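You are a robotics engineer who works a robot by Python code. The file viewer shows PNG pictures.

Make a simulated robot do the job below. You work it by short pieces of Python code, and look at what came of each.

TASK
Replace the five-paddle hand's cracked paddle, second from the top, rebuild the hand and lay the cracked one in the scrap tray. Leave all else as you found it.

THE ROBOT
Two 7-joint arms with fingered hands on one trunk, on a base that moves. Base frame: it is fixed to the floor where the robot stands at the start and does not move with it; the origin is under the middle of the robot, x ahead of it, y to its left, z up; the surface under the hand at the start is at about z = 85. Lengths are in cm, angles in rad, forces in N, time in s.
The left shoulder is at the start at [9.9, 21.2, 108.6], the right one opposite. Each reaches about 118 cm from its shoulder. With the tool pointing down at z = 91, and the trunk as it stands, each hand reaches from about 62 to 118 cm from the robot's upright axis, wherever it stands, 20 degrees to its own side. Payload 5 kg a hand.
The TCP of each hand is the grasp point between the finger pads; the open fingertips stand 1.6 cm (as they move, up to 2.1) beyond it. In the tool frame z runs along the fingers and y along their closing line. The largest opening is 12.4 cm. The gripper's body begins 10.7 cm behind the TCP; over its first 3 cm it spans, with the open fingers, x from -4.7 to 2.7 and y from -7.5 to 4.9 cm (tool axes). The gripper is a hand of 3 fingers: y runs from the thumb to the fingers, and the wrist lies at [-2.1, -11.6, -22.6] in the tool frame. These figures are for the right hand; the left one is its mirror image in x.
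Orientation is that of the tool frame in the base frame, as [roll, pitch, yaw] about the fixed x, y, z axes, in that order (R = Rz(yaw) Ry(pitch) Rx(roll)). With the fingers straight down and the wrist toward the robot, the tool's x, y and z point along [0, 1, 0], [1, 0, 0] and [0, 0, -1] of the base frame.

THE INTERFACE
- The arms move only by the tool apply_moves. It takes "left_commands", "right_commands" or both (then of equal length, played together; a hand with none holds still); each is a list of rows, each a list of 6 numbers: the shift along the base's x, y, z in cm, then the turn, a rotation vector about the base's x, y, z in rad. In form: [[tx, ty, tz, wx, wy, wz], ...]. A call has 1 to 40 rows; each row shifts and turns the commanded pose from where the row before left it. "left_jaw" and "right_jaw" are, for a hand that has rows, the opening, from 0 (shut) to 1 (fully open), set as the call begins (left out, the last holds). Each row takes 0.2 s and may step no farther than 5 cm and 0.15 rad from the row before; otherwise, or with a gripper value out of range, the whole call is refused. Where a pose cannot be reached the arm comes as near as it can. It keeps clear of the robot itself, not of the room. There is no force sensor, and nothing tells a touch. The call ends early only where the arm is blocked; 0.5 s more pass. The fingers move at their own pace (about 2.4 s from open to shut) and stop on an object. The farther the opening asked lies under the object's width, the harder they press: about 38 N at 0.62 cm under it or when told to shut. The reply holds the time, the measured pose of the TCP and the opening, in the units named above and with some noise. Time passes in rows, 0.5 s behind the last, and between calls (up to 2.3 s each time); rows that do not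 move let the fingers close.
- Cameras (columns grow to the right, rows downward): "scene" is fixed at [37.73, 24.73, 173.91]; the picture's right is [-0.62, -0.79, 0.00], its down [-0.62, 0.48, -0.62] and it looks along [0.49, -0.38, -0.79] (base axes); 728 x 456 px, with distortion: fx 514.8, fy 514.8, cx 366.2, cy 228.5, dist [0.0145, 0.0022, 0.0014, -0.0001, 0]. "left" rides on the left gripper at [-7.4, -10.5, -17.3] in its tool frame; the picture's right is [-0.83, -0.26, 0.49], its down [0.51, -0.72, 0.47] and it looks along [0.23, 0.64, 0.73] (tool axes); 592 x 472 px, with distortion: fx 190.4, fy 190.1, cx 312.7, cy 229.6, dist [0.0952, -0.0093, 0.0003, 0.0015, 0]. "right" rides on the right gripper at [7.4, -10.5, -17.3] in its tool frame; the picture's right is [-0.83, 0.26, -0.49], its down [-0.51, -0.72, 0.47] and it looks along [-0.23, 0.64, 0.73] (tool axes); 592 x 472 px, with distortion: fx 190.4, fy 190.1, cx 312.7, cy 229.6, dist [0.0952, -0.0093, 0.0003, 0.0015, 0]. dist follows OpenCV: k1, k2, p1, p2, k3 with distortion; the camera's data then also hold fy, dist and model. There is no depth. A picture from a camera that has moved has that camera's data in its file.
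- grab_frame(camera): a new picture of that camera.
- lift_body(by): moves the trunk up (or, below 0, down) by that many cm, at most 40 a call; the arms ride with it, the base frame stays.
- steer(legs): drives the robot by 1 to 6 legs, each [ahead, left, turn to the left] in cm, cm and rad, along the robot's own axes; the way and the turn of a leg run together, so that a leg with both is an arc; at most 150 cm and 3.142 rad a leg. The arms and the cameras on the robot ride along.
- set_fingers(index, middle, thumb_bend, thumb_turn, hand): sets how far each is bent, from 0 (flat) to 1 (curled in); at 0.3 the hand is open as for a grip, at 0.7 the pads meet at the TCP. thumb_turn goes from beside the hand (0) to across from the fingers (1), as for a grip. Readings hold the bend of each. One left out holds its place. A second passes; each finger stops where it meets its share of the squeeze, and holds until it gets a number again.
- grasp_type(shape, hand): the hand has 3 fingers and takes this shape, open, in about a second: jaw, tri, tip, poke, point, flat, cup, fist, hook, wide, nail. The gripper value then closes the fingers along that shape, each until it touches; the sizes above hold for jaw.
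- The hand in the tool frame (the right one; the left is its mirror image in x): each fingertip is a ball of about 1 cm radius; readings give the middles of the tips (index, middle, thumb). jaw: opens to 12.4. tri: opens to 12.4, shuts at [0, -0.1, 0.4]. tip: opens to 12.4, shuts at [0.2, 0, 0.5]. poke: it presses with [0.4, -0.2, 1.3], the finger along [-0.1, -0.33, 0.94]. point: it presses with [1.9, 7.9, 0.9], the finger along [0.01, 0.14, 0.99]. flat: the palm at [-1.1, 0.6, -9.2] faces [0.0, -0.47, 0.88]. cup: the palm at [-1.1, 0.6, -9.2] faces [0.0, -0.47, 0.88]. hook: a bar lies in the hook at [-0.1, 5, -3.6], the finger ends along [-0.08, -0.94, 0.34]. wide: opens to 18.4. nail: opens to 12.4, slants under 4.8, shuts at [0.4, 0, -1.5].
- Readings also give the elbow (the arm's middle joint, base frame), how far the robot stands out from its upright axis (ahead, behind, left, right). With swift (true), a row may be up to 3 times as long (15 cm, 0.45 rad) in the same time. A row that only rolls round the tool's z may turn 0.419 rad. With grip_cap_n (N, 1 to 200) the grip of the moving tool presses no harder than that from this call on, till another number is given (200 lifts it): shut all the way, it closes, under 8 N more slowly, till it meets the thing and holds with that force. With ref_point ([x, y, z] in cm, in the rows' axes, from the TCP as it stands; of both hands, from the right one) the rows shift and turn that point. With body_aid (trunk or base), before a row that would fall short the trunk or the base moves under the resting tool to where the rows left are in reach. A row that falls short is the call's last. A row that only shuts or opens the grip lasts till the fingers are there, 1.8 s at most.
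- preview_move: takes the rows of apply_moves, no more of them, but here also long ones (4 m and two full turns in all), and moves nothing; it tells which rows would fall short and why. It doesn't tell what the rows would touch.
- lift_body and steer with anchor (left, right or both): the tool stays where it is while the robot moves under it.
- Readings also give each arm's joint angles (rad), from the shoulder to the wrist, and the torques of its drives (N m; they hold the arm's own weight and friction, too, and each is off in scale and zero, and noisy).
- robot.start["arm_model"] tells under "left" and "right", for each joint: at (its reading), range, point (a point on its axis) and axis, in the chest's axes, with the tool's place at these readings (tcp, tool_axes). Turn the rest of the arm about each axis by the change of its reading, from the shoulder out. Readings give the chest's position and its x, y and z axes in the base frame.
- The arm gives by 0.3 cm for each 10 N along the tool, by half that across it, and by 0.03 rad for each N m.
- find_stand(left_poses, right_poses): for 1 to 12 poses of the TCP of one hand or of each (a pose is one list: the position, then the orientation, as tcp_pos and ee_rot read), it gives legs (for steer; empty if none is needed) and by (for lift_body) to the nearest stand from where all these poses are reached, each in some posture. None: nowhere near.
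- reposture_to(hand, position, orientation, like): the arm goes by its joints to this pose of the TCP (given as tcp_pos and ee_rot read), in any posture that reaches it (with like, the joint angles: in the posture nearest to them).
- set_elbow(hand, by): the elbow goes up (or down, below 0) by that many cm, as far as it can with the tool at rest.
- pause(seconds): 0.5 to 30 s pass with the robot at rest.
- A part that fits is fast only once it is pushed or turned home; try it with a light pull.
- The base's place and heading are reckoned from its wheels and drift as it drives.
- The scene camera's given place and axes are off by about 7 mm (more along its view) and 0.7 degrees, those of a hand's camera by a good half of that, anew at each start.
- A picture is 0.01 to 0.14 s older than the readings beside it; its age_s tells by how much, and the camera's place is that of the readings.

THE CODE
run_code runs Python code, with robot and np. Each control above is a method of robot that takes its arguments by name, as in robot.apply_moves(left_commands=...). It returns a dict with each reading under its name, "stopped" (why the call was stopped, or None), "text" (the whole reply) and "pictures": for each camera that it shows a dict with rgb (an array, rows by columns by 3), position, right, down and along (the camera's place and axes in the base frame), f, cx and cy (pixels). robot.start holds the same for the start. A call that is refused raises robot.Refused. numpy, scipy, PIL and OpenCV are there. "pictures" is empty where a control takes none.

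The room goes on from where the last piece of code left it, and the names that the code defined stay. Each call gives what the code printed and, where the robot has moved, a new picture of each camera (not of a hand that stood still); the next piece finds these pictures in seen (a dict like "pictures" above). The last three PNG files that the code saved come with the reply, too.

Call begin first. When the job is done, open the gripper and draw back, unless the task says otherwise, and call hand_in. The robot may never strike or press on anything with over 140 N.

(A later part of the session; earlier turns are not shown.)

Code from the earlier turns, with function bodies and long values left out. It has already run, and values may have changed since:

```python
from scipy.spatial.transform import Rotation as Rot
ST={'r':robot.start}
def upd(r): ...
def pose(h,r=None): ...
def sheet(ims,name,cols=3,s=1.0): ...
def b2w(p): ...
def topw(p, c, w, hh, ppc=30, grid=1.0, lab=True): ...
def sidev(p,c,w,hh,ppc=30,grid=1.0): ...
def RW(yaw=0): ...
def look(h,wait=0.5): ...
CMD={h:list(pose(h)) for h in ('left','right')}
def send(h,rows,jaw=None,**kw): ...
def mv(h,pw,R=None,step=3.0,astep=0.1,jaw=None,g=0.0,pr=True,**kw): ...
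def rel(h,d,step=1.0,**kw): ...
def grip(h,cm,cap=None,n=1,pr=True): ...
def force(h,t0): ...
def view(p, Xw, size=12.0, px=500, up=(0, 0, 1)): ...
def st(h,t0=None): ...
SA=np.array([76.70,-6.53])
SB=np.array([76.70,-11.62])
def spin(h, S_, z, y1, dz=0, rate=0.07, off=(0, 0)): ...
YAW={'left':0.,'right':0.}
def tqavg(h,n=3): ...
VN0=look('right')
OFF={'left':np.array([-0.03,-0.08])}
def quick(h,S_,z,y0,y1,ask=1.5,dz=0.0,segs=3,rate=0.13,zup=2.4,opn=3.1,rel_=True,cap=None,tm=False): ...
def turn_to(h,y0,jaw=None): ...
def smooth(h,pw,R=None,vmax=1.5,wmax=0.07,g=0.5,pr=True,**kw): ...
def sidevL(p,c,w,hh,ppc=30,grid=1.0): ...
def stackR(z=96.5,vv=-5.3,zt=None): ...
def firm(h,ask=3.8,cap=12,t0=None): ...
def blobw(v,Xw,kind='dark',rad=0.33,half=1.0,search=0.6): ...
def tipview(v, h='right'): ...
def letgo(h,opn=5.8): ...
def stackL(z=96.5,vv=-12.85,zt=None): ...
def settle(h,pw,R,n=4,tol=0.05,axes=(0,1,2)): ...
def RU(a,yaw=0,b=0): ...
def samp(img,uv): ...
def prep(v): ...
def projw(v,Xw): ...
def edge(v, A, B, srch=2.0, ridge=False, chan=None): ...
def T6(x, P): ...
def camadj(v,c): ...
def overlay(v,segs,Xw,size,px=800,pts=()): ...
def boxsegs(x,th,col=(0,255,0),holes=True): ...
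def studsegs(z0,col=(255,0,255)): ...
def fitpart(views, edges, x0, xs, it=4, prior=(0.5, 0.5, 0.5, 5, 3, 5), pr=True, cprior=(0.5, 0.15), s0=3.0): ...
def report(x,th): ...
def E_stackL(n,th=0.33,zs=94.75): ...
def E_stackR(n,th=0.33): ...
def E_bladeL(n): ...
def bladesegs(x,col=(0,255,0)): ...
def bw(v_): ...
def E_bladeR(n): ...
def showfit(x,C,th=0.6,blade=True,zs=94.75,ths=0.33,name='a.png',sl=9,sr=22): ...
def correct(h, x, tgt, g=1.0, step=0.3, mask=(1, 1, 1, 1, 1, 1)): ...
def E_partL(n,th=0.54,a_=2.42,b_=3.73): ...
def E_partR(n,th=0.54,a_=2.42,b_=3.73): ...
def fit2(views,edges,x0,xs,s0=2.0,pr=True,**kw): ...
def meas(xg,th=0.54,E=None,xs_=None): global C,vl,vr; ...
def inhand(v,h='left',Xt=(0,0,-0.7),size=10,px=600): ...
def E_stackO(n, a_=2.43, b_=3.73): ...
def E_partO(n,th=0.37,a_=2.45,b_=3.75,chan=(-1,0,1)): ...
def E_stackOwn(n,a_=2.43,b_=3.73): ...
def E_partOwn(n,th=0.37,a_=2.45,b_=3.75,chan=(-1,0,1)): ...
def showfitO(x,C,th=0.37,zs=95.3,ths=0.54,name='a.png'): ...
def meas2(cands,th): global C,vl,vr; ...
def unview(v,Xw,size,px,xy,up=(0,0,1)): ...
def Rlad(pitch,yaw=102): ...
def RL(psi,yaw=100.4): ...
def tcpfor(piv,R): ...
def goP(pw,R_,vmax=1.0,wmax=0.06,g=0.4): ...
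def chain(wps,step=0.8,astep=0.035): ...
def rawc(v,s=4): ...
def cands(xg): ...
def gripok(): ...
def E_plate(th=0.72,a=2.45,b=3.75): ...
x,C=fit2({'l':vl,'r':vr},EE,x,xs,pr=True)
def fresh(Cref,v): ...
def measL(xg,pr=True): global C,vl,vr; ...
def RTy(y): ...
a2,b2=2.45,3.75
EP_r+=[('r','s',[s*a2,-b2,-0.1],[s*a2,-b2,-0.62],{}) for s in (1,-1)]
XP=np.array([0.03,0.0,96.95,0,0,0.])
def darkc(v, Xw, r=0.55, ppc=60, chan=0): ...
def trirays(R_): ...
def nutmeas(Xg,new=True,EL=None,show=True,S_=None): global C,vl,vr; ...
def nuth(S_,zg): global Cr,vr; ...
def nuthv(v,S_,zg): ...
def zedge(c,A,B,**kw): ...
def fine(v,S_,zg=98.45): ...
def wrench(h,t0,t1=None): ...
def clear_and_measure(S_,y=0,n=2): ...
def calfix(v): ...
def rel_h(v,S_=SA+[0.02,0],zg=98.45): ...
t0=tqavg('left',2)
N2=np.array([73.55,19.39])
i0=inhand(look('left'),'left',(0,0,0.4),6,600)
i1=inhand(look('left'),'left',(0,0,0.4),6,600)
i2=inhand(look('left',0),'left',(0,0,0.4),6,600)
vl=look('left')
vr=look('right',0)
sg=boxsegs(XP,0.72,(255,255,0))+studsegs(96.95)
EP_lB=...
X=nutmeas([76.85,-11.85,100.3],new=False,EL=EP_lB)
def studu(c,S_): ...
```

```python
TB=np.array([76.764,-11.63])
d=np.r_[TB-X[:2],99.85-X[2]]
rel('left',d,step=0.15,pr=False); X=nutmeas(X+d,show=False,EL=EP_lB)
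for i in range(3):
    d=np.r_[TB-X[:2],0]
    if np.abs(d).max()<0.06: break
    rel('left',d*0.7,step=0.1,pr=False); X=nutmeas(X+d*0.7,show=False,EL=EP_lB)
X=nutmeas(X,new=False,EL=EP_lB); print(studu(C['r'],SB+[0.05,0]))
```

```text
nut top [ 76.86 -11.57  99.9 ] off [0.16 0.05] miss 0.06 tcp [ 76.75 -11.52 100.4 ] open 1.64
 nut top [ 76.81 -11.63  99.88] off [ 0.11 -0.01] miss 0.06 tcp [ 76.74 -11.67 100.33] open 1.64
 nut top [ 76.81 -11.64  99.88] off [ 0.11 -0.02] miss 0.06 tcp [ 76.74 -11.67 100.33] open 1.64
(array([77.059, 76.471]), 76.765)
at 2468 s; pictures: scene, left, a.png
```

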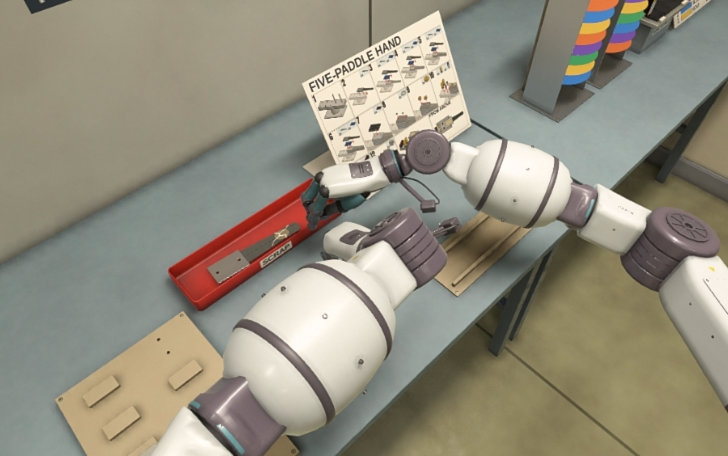

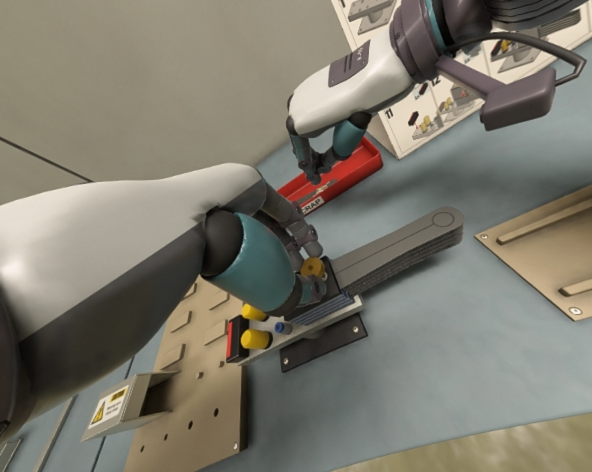

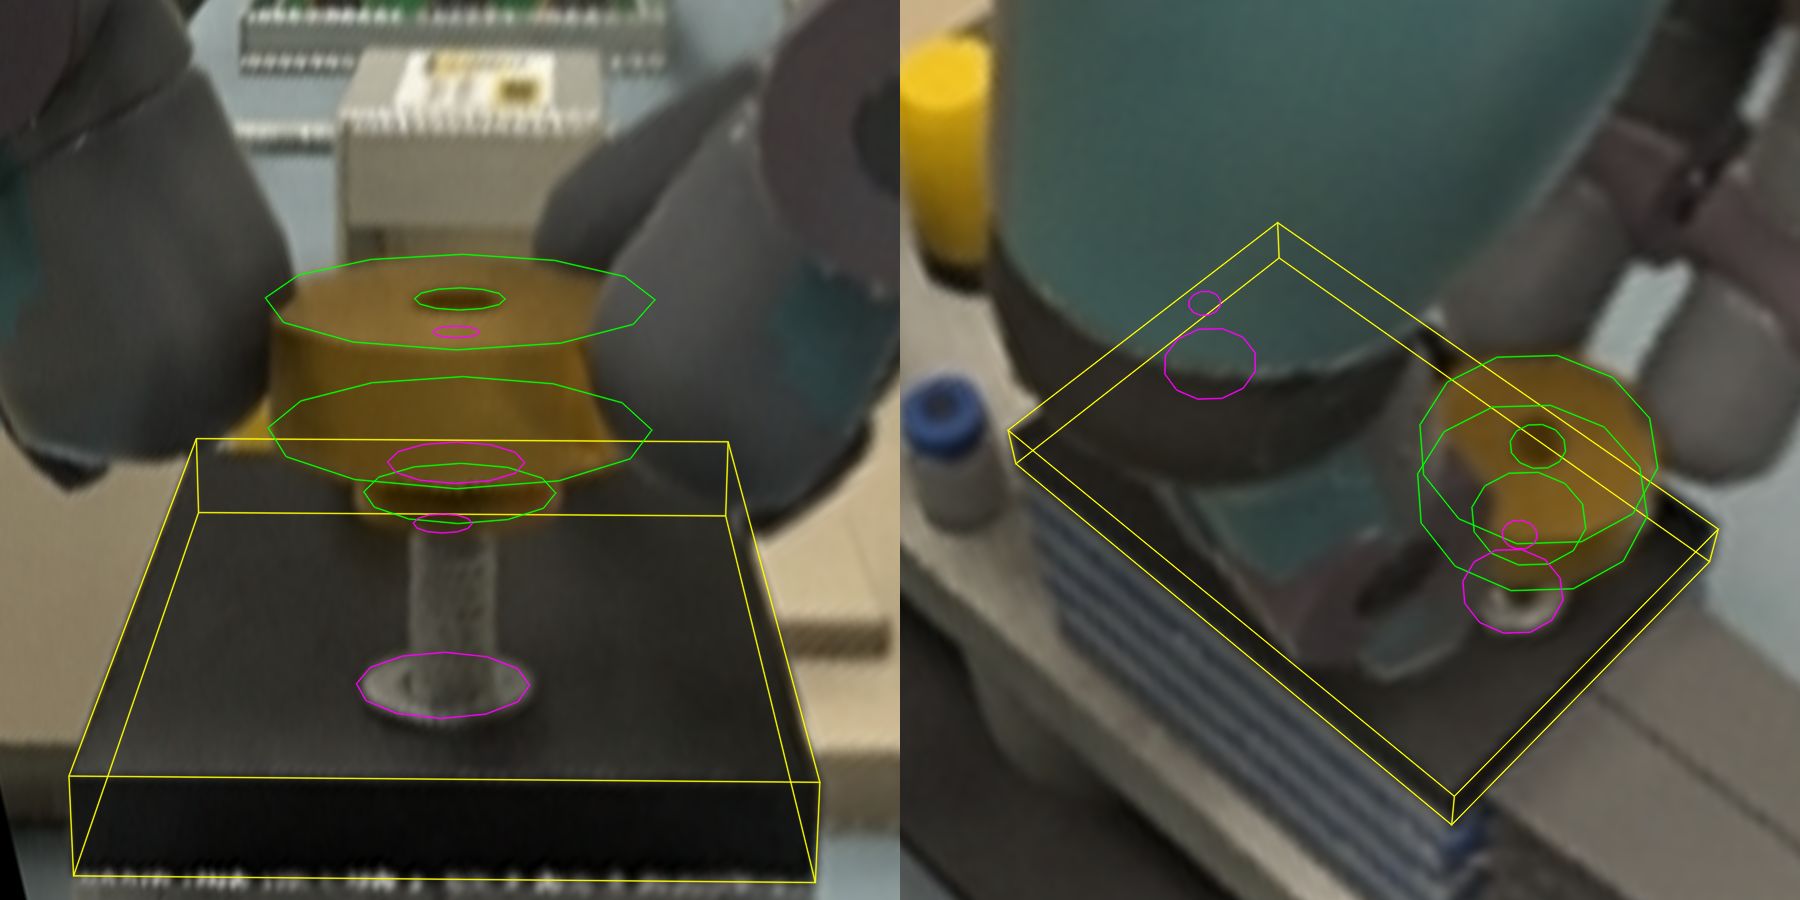

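```python
t0=tqavg('left',3)
ims=[]
for i in range(8):
    d=np.r_[(TB-X[:2])*0.5,-0.17 if X[2]>98.95 else -0.12]
    rel('left',d,step=0.07,pr=False); Xn=nutmeas(X+d,show=False,EL=EP_lB); f=force('left',t0); print('   ',f)
    ims.append(view(C['r'],[*SB,98.6],4,360))
    X=Xn
    if f[2]>2.5 or X[2]<98.8: break
X=nutmeas(X,new=False,EL=EP_lB); sheet(ims,'b.png',5)
```

```text
nut top [ 76.81 -11.64  99.77] off [ 0.11 -0.02] miss 0.07 tcp [ 76.59 -11.53 100.22] open 1.64
    [ 1.2 -1.9 -0.4]
 nut top [ 76.81 -11.66  99.52] off [ 0.11 -0.04] miss 0.07 tcp [ 76.65 -11.49  99.96] open 1.64
    [ 1.9 -0.4 -1.5]
 nut top [ 76.71 -11.66  99.37] off [ 0.01 -0.04] miss 0.13 tcp [ 76.52 -11.52  99.8 ] open 1.63
    [ 2.8 -2.4 -0.2]
 nut top [ 76.79 -11.6   99.23] off [0.09 0.02] miss 0.11 tcp [ 76.67 -11.56  99.69] open 1.63
    [-0.7  0.5 -1. ]
 nut top [ 76.75 -11.66  99.  ] off [ 0.05 -0.04] miss 0.11 tcp [ 76.62 -11.63  99.43] open 1.63
    [ 1.8 -0.6 -1.6]
 nut top [ 76.8  -11.65  98.84] off [ 0.1  -0.03] miss 0.15 tcp [ 76.54 -11.64  99.26] open 1.64
    [ 2.7 -1.6 -2.6]
 nut top [ 76.79 -11.65  98.83] off [ 0.09 -0.03] miss 0.15 tcp [ 76.5  -11.48  99.23] open 1.81
    [ 2.7 -0.4  1.8]
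 nut top [ 76.79 -11.66  98.84] off [ 0.09 -0.04] miss 0.16 tcp [ 76.52 -11.5   99.2 ] open 1.85
    [ 4.  -2.6  1.6]
 nut top [ 76.79 -11.66  98.84] off [ 0.09 -0.04] miss 0.16 tcp [ 76.52 -11.5   99.2 ] open 1.85
at 2505 s; pictures: scene, left, a.png, b.png
```

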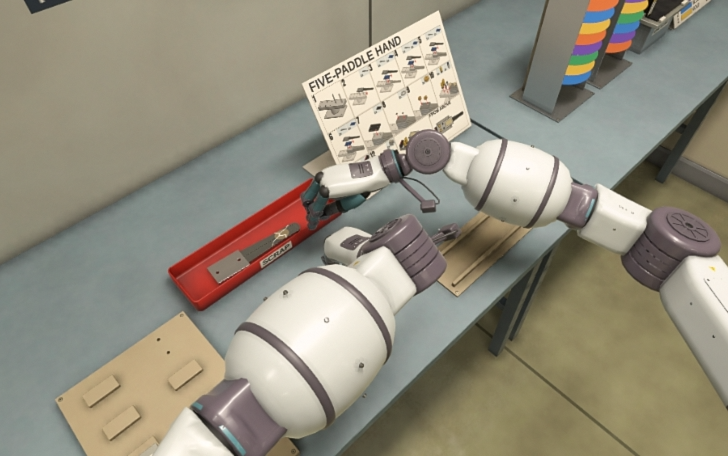

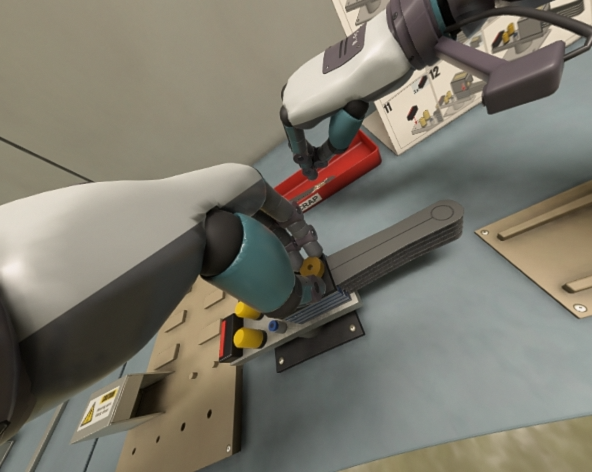

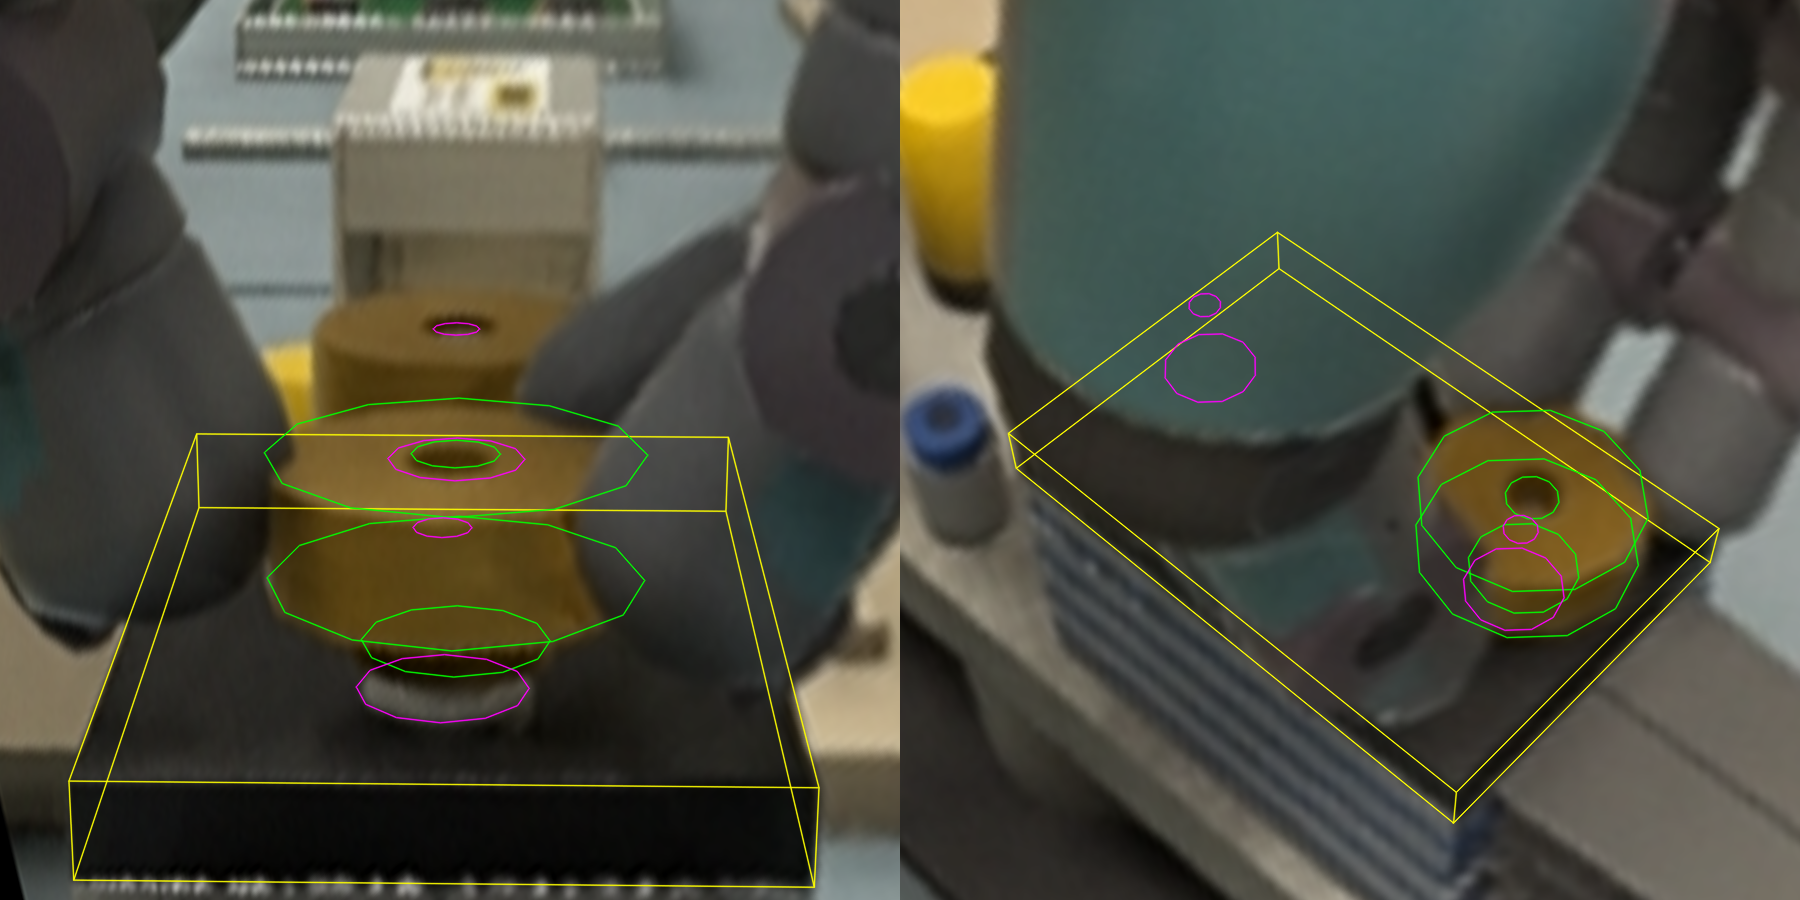

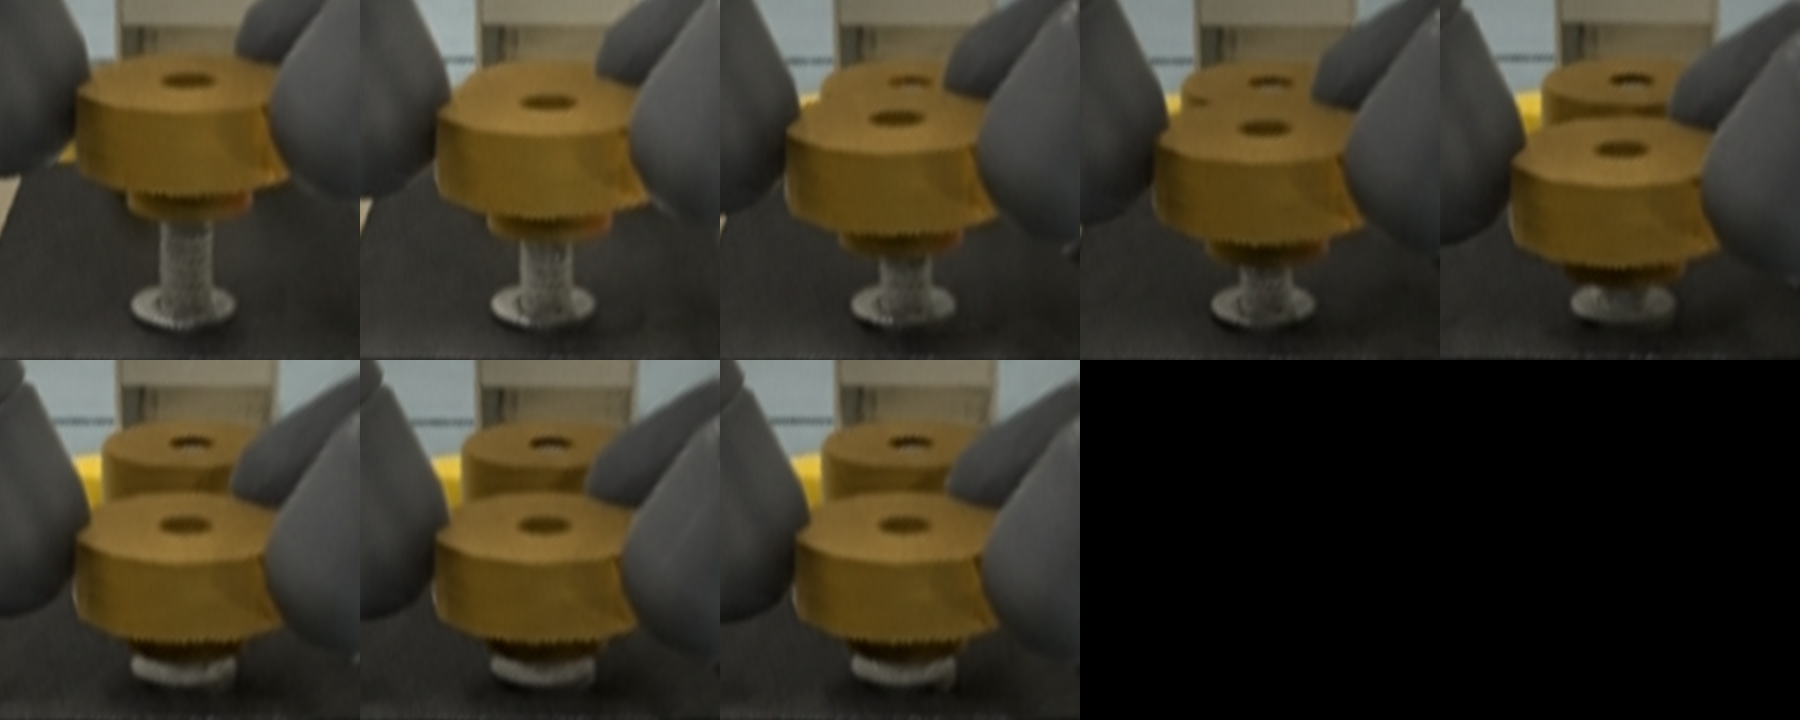

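```python
rel('left',[0.12,0,0.15],step=0.1,pr=False)
grip('left',3.0,cap=200,pr=False); rel('left',[0,0,2.3],step=1.1,pr=False)
mv('left',[*SB,101.6],RW(0),pr=False); YAW['left']=0
h0=nuth(TB,98.8); print(h0); hB=[h0[2]]; ims=[view(Cr,[*SB,98.2],4,360)]
for k in range(4):
    z=max(hB[-1]+0.34,98.8)
    if not quick('left',SB+[0.05,0.03],z,35,-115,ask=1.5,dz=-0.15 if k==0 else -0.05,opn=3.0): break
    h=nuth(TB,hB[-1]); hB.append(h[2]); print(h); ims.append(view(Cr,[*SB,98.2],4,360))
    if k>0 and hB[-2]-hB[-1]<0.015: break
sheet(ims,'b.png',5)
```

```text
[ 76.747 -11.63   98.792]
defl 0.15 shift [-0.02 -0.01] t 2526.3 tcp-cmd [ 0.09  0.12 -0.01] rot [-0.3 -0.1  0.3] open 2.04 r [2.19 2.25 2.05] z [98.52 98.75 98.67] 
[ 76.075 -11.63   99.087]
defl 0.11 shift [0.17 0.03] t 2544.3 tcp-cmd [ 0.1   0.   -0.09] rot [-0.5  0.2 -0.2] open 1.89 r [2.02 2.12 1.94] z [98.92 98.9  99.04] 
[ 76.126 -11.63   99.101]
at 2549 s; pictures: scene, left, b.png
```

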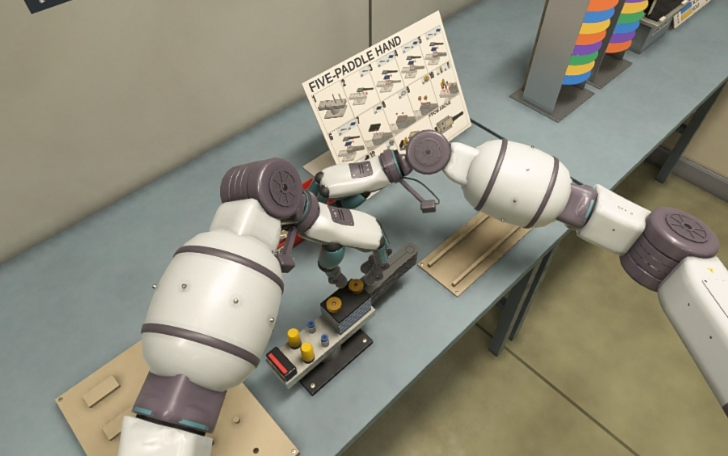

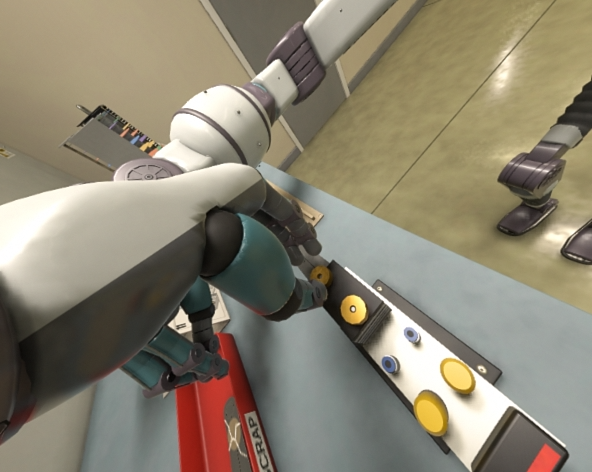

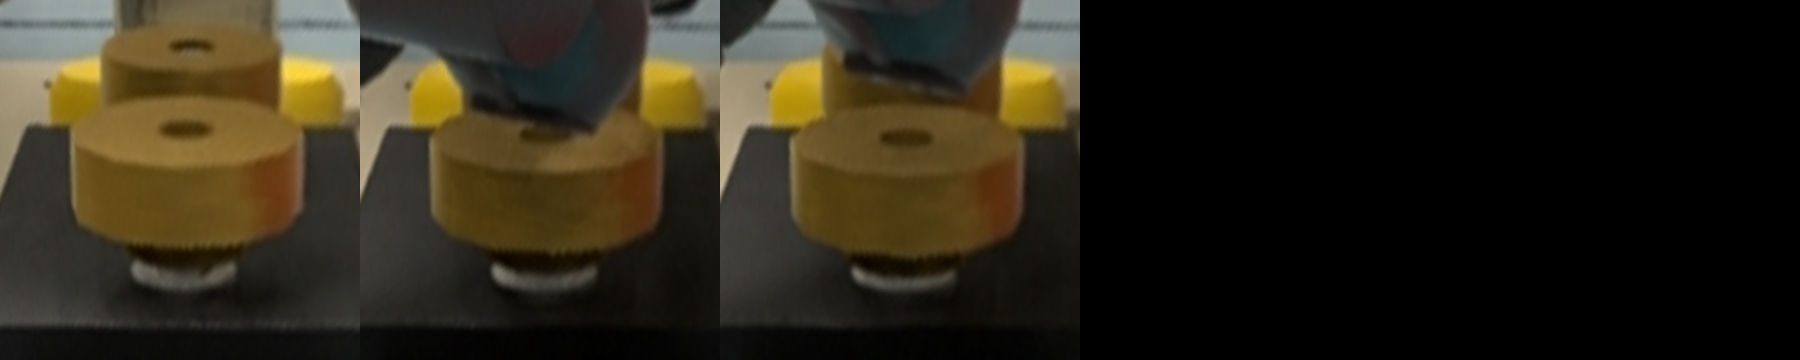

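```python
turn_to('left',35,jaw=3.0/12.4)
h=nuth(TB,98.7); print(h); hB=[98.792,h[2]]; ims=[view(Cr,[*SB,98.2],4,360)]
for k in range(5):
    z=max(hB[-1]+0.34,98.8)
    if not quick('left',SB+[0.07,0.03],z,35,-115,ask=1.5,dz=-0.05,opn=3.0): break
    turn_to('left',35,jaw=3.0/12.4)
    h=nuth(TB,hB[-1]); hB.append(h[2]); print(h); ims.append(view(Cr,[*SB,98.2],4,360))
    if hB[-2]-hB[-1]<0.015: break
sheet(ims,'b.png',5)
```

```text
[ 76.747 -11.63   98.707]
defl 0.17 shift [0.01 0.16] t 2565.9 tcp-cmd [ 0.06  0.07 -0.07] rot [-0.6  0.2 -0. ] open 1.78 r [2.11 2.15 1.93] z [98.46 98.57 98.57] 
[ 76.751 -11.63   98.669]
defl 0.09 shift [0.01 0.12] t 2584.5 tcp-cmd [0.08 0.03 0.11] rot [-0.2 -0.3  0.2] open 1.91 r [2.02 2.23 1.97] z [98.63 98.68 98.77] 
[ 76.757 -11.63   98.63 ]
defl 0.22 shift [0.08 0.04] t 2603.2 tcp-cmd [0.22 0.04 0.12] rot [-0.5 -0.2  0. ] open 1.72 r [1.99 2.14 2.04] z [98.49 98.67 98.58] 
[ 76.743 -11.63   98.591]
defl 0.14 shift [-0.12 -0.09] t 2622.1 tcp-cmd [ 0.02 -0.01  0.15] rot [-0.6  0.   0.3] open 1.75 r [2.21 2.27 1.85] z [98.59 98.67 98.57] 
[ 76.743 -11.63   98.556]
defl 0.13 shift [ 0.08 -0.06] t 2640.5 tcp-cmd [ 0.09 -0.08  0.1 ] rot [-0.3 -0.1  0.4] open 1.84 r [2.17 2.2  1.86] z [98.6  98.58 98.6 ] 
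[ 76.738 -11.63   98.521]
at 2647 s; pictures: scene, left, b.png
```

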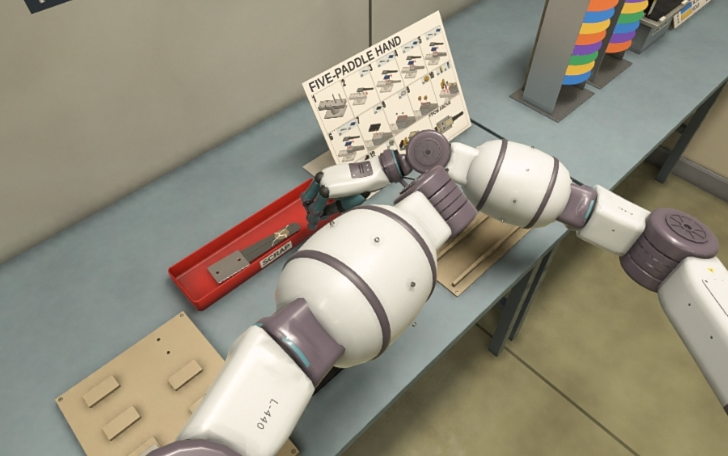

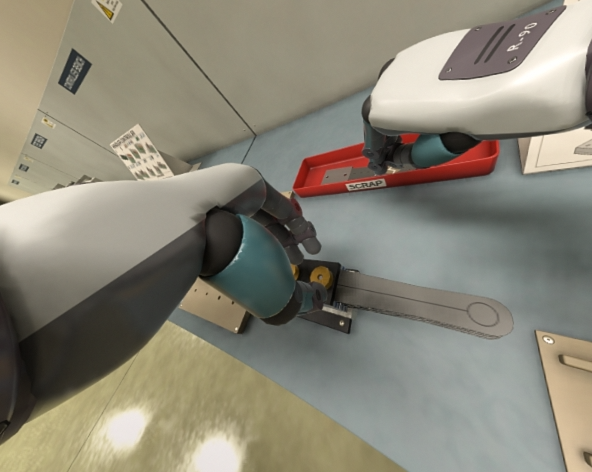

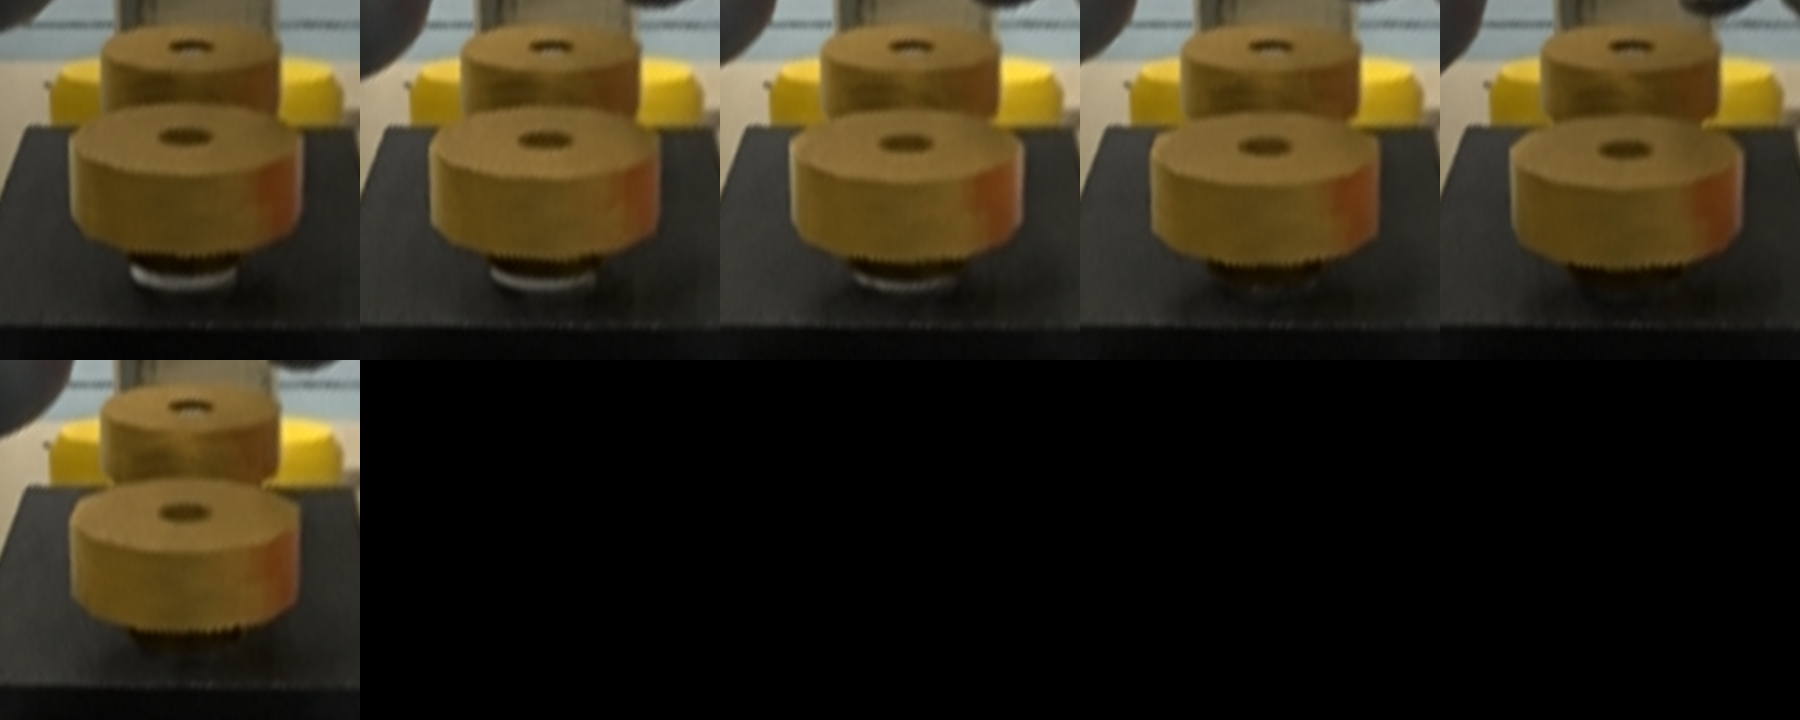

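```python
def fineB(v):
    _,C_=fitpart({'r':v},EP_r,XP,XP,s0=3.0,pr=False,it=3,cprior=(0.25,0.15)); c=C_['r']; u,w=76.73,SB[1]; zg=98.47
    bot=np.mean([zedge(c,[u+s*.15,w-1.27,zg-.9],[u+s*.75,w-1.03,zg-.9]) for s in (1,-1)])+0.9
    near=np.mean([zedge(c,[u+s*.1,w-1.27,zg],[u+s*.6,w-1.13,zg]) for s in (1,-1)])
    farA=zedge(c,[u-.35,SA[1]+1.26,zg],[u+.35,SA[1]+1.26,zg])
    yel=np.mean([zedge(c,[76.7+s*2.1-.3,2.2,96],[76.7+s*2.1+.3,2.2,96]) for s in (1,-1)])
    low=np.mean([zedge(c,[76.7+s*2.0,-12.825,94.0],[76.7+s*2.35,-12.825,94.0],chan=(-1,0,1)) for s in (1,-1)])
    return dict(bot=round(float(bot),3),near=round(float(near),3),farA=round(float(farA),3),yel=round(float(yel),3),low=round(float(low),3)),c
o,cN=fineB(VN0); print('ref',o)
print('now',fineB(vr)[0]); ims=[sidev(cN,[76.7,SB[1],98.2],4,4,110,grid=0.5)]
for k in range(3):
    if not quick('left',SB+[0.07,0.03],98.8,35,-115,ask=1.3,dz=-0.03,segs=5,rate=0.1,cap=200,opn=3.0): break
    rzs=None
    turn_to('left',35,jaw=3.0/12.4)
    vr=look('right'); o,c_=fineB(vr); print(o); ims.append(sidev(c_,[76.7,SB[1],98.2],4,4,110,grid=0.5))
sheet(ims,'b.png',4)
```

```text
ref {'bot': 98.497, 'near': 98.501, 'farA': 98.502, 'yel': 95.928, 'low': 93.872}
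now {'bot': 98.503, 'near': 98.498, 'farA': 98.479, 'yel': 96.025, 'low': 93.852}
defl 0.26 shift [ 0.34 -0.08] t 2664.1 tcp-cmd [ 0.03 -0.2   0.05] rot [-0.4 -0.1  0.3] open 1.63 r [2.26 2.23 1.76] z [98.35 98.43 98.55] 
{'bot': 98.474, 'near': 98.473, 'farA': 98.478, 'yel': 96.012, 'low': 93.904}
defl 0.23 shift [0.34 0.1 ] t 2687.4 tcp-cmd [ 0.2  -0.1   0.02] rot [-0.2  0.   0.4] open 1.62 r [1.89 2.04 1.98] z [98.25 98.44 98.46] 
{'bot': 98.472, 'near': 98.468, 'farA': 98.475, 'yel': 95.961, 'low': 93.929}
defl 0.23 shift [0.26 0.22] t 2710.4 tcp-cmd [ 0.22  0.03 -0.04] rot [-0.4  0.1  0.6] open 1.7 r [1.81 1.99 1.96] z [98.24 98.41 98.37] 
{'bot': 98.473, 'near': 98.471, 'farA': 98.479, 'yel': 95.927, 'low': 93.853}
at 2717 s; pictures: scene, left, b.png
```

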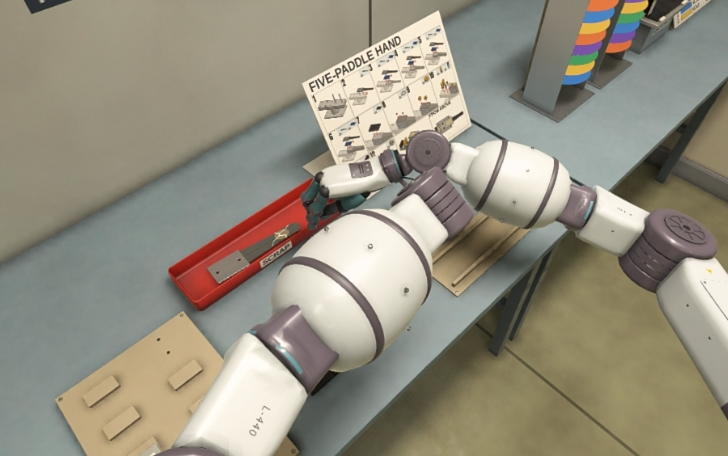

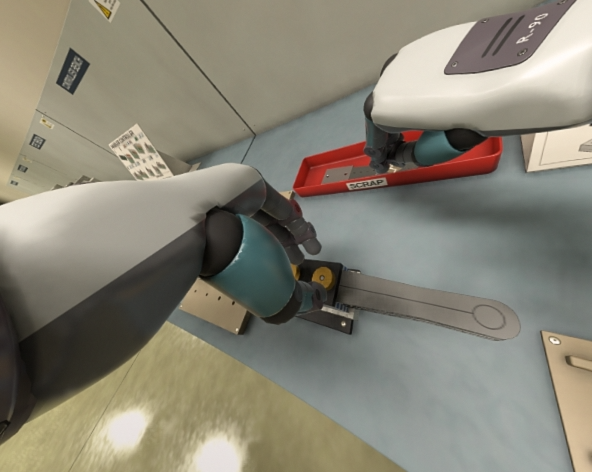

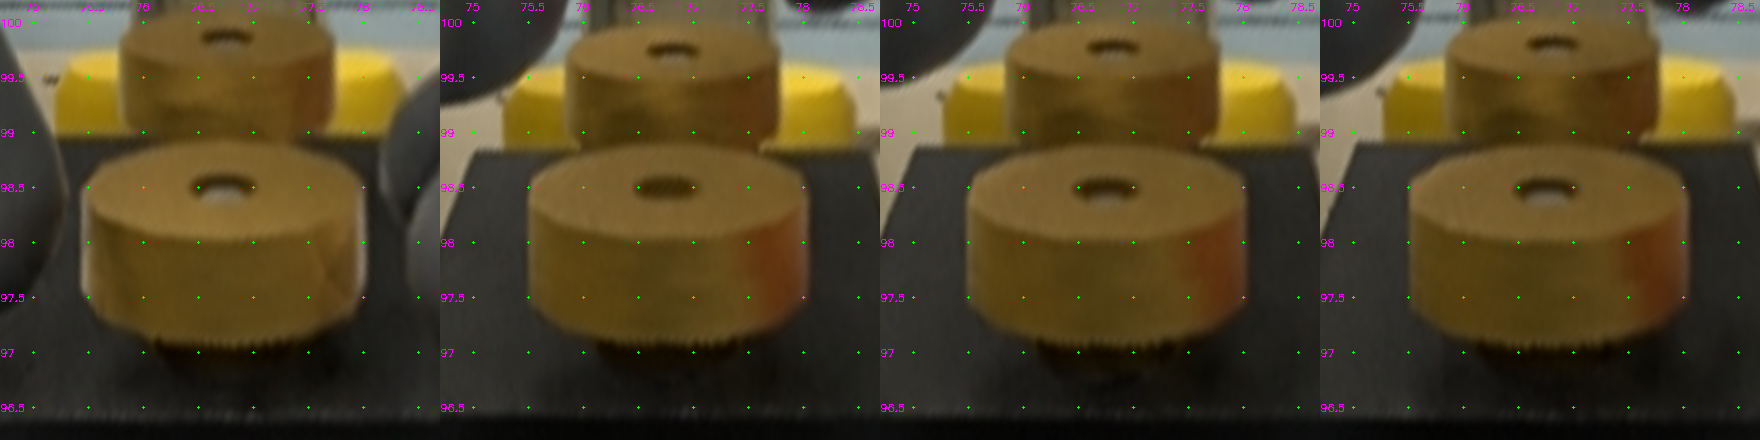

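```python
CFIX=c_
def BA(v):
    c=fresh(CFIX,v); u,w=76.73,SB[1]; zg=98.47
    bot=np.mean([zedge(c,[u+s*.15,w-1.27,zg-.9],[u+s*.75,w-1.03,zg-.9]) for s in (1,-1)])+0.9
    near=np.mean([zedge(c,[u+s*.1,w-1.27,zg],[u+s*.6,w-1.13,zg]) for s in (1,-1)])
    nearA=np.mean([zedge(c,[u+s*.1,SA[1]-1.27,zg],[u+s*.6,SA[1]-1.13,zg]) for s in (1,-1)])
    farA=zedge(c,[u-.35,SA[1]+1.26,zg],[u+.35,SA[1]+1.26,zg])
    yel=np.mean([zedge(c,[76.7+s*2.1-.3,2.2,96],[76.7+s*2.1+.3,2.2,96]) for s in (1,-1)])
    return dict(B=round(float((bot+near)/2),3),A=round(float((nearA+farA)/2),3),yel=round(float(yel),3),BmA=round(float((bot+near-nearA-farA)/2),3))
print(BA(vr),BA(look('right')))
def firmstroke(S_,y0,y1,z=98.8,opn=3.0,off=(0.1,0.05),dz=-0.03):
    h='left'; S2=np.array(S_)+off+OFF[h]
    turn_to(h,y0,jaw=opn/12.4)
    mv(h,[*S2,z+1.2],RW(y0),step=1.3,g=0.4,pr=False); mv(h,[*S2,z],RW(y0),step=0.7,pr=False)
    grip(h,1.3,cap=7,pr=False); send(h,[[0]*6],grip_cap_n=200)
    c=S2.copy(); n=int(round(abs(y1-y0)/25)); log=[]
    for k in range(1,n+1):
        spin(h,c,z+dz*k/n,y0+(y1-y0)*k/n,rate=0.08)
        d=b2w(pose(h)[0]-CMD[h][0])[:2]; c=c+0.5*d
        rz=np.degrees(Rot.from_matrix(pose(h)[1]@CMD[h][1].T).as_rotvec())[2]
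        log.append((round(float(rz),1),round(float(np.linalg.norm(d)),2),ST['r'][h+'_opening']))
        if ST['r']['stopped'] or ST['r'][h+'_opening']<0.9 or rz>2.5: break
    print(log)
    grip(h,2.7,pr=False); rel(h,[0,0,2.6],step=1.3,pr=False)
firmstroke(SB,35,-115)
turn_to('left',35,jaw=3.0/12.4)
vr=look('right'); print(BA(vr),BA(look('right')))
o,c_=fineB(vr); print(o); ims=[ims[0],ims[-1],sidev(c_,[76.7,SB[1],98.2],4,4,110,grid=0.5)]
sheet(ims,'b.png',3,1.3)
```

```text
{'B': 98.472, 'A': 98.475, 'yel': 95.927, 'BmA': -0.003} {'B': 98.472, 'A': 98.476, 'yel': 95.926, 'BmA': -0.004}
[(0.4, 0.17, 1.5), (1.0, 0.18, 1.57), (0.3, 0.29, 1.59), (0.4, 0.3, 1.51), (0.7, 0.3, 1.56), (0.2, 0.38, 1.72)]
{'B': 98.465, 'A': 98.472, 'yel': 95.924, 'BmA': -0.007} {'B': 98.466, 'A': 98.47, 'yel': 95.922, 'BmA': -0.005}
{'bot': 98.474, 'near': 98.47, 'farA': 98.481, 'yel': 95.919, 'low': 93.963}
at 2746 s; pictures: scene, b.png
```

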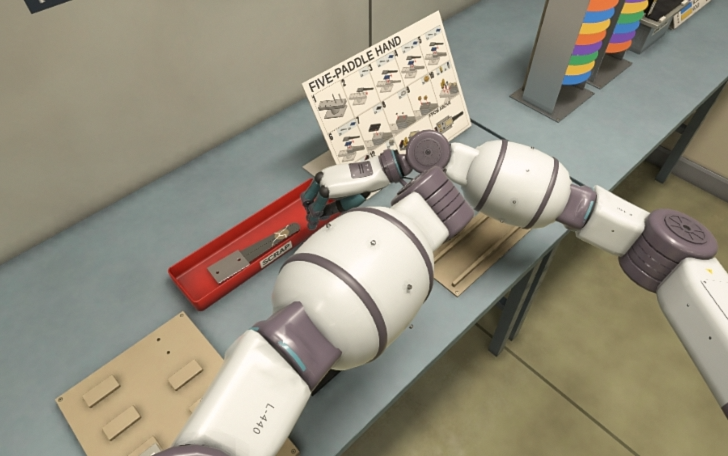

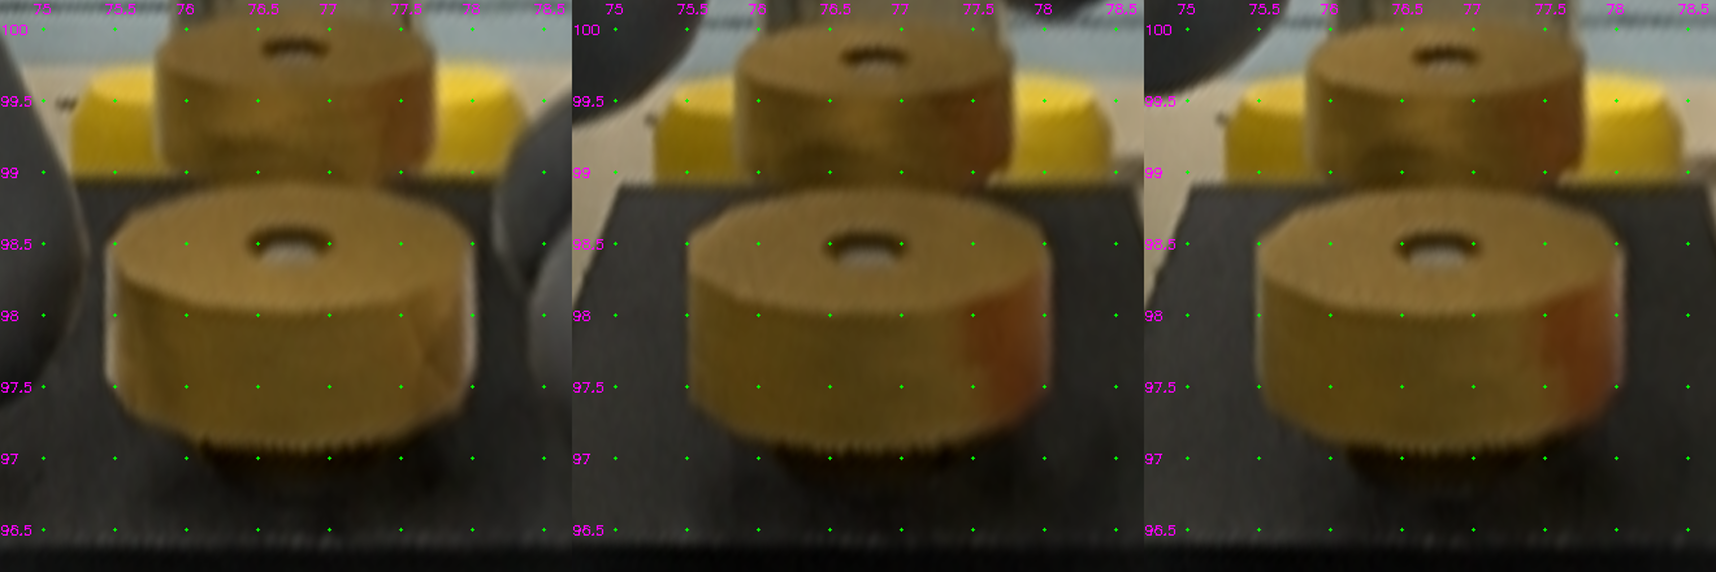

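```python
mv('left',[*SA,101.8],RW(35),step=1.3,pr=False)
firmstroke(SA,50,-30,off=(0.08,0.05),dz=-0.02)
turn_to('left',0,jaw=3.0/12.4); mv('left',[SA[0],SA[1]-2,103.5],RW(0),step=1.3,pr=False)
vr=look('right'); print(BA(vr),BA(look('right')))
vl=look('left',0)
o,c_=fineB(vr); print(o)
sheet([view(cN,[76.7,-9,97],8,800),view(c_,[76.7,-9,97],8,800)],'b.png',2)
```

```text
[(0.9, 0.12, 1.52), (0.8, 0.25, 1.61), (1.0, 0.45, 1.47)]
{'B': 98.464, 'A': 98.474, 'yel': 95.923, 'BmA': -0.01} {'B': 98.465, 'A': 98.472, 'yel': 95.923, 'BmA': -0.007}
{'bot': 98.484, 'near': 98.478, 'farA': 98.488, 'yel': 95.923, 'low': 93.861}
at 2773 s; pictures: scene, left, b.png
```

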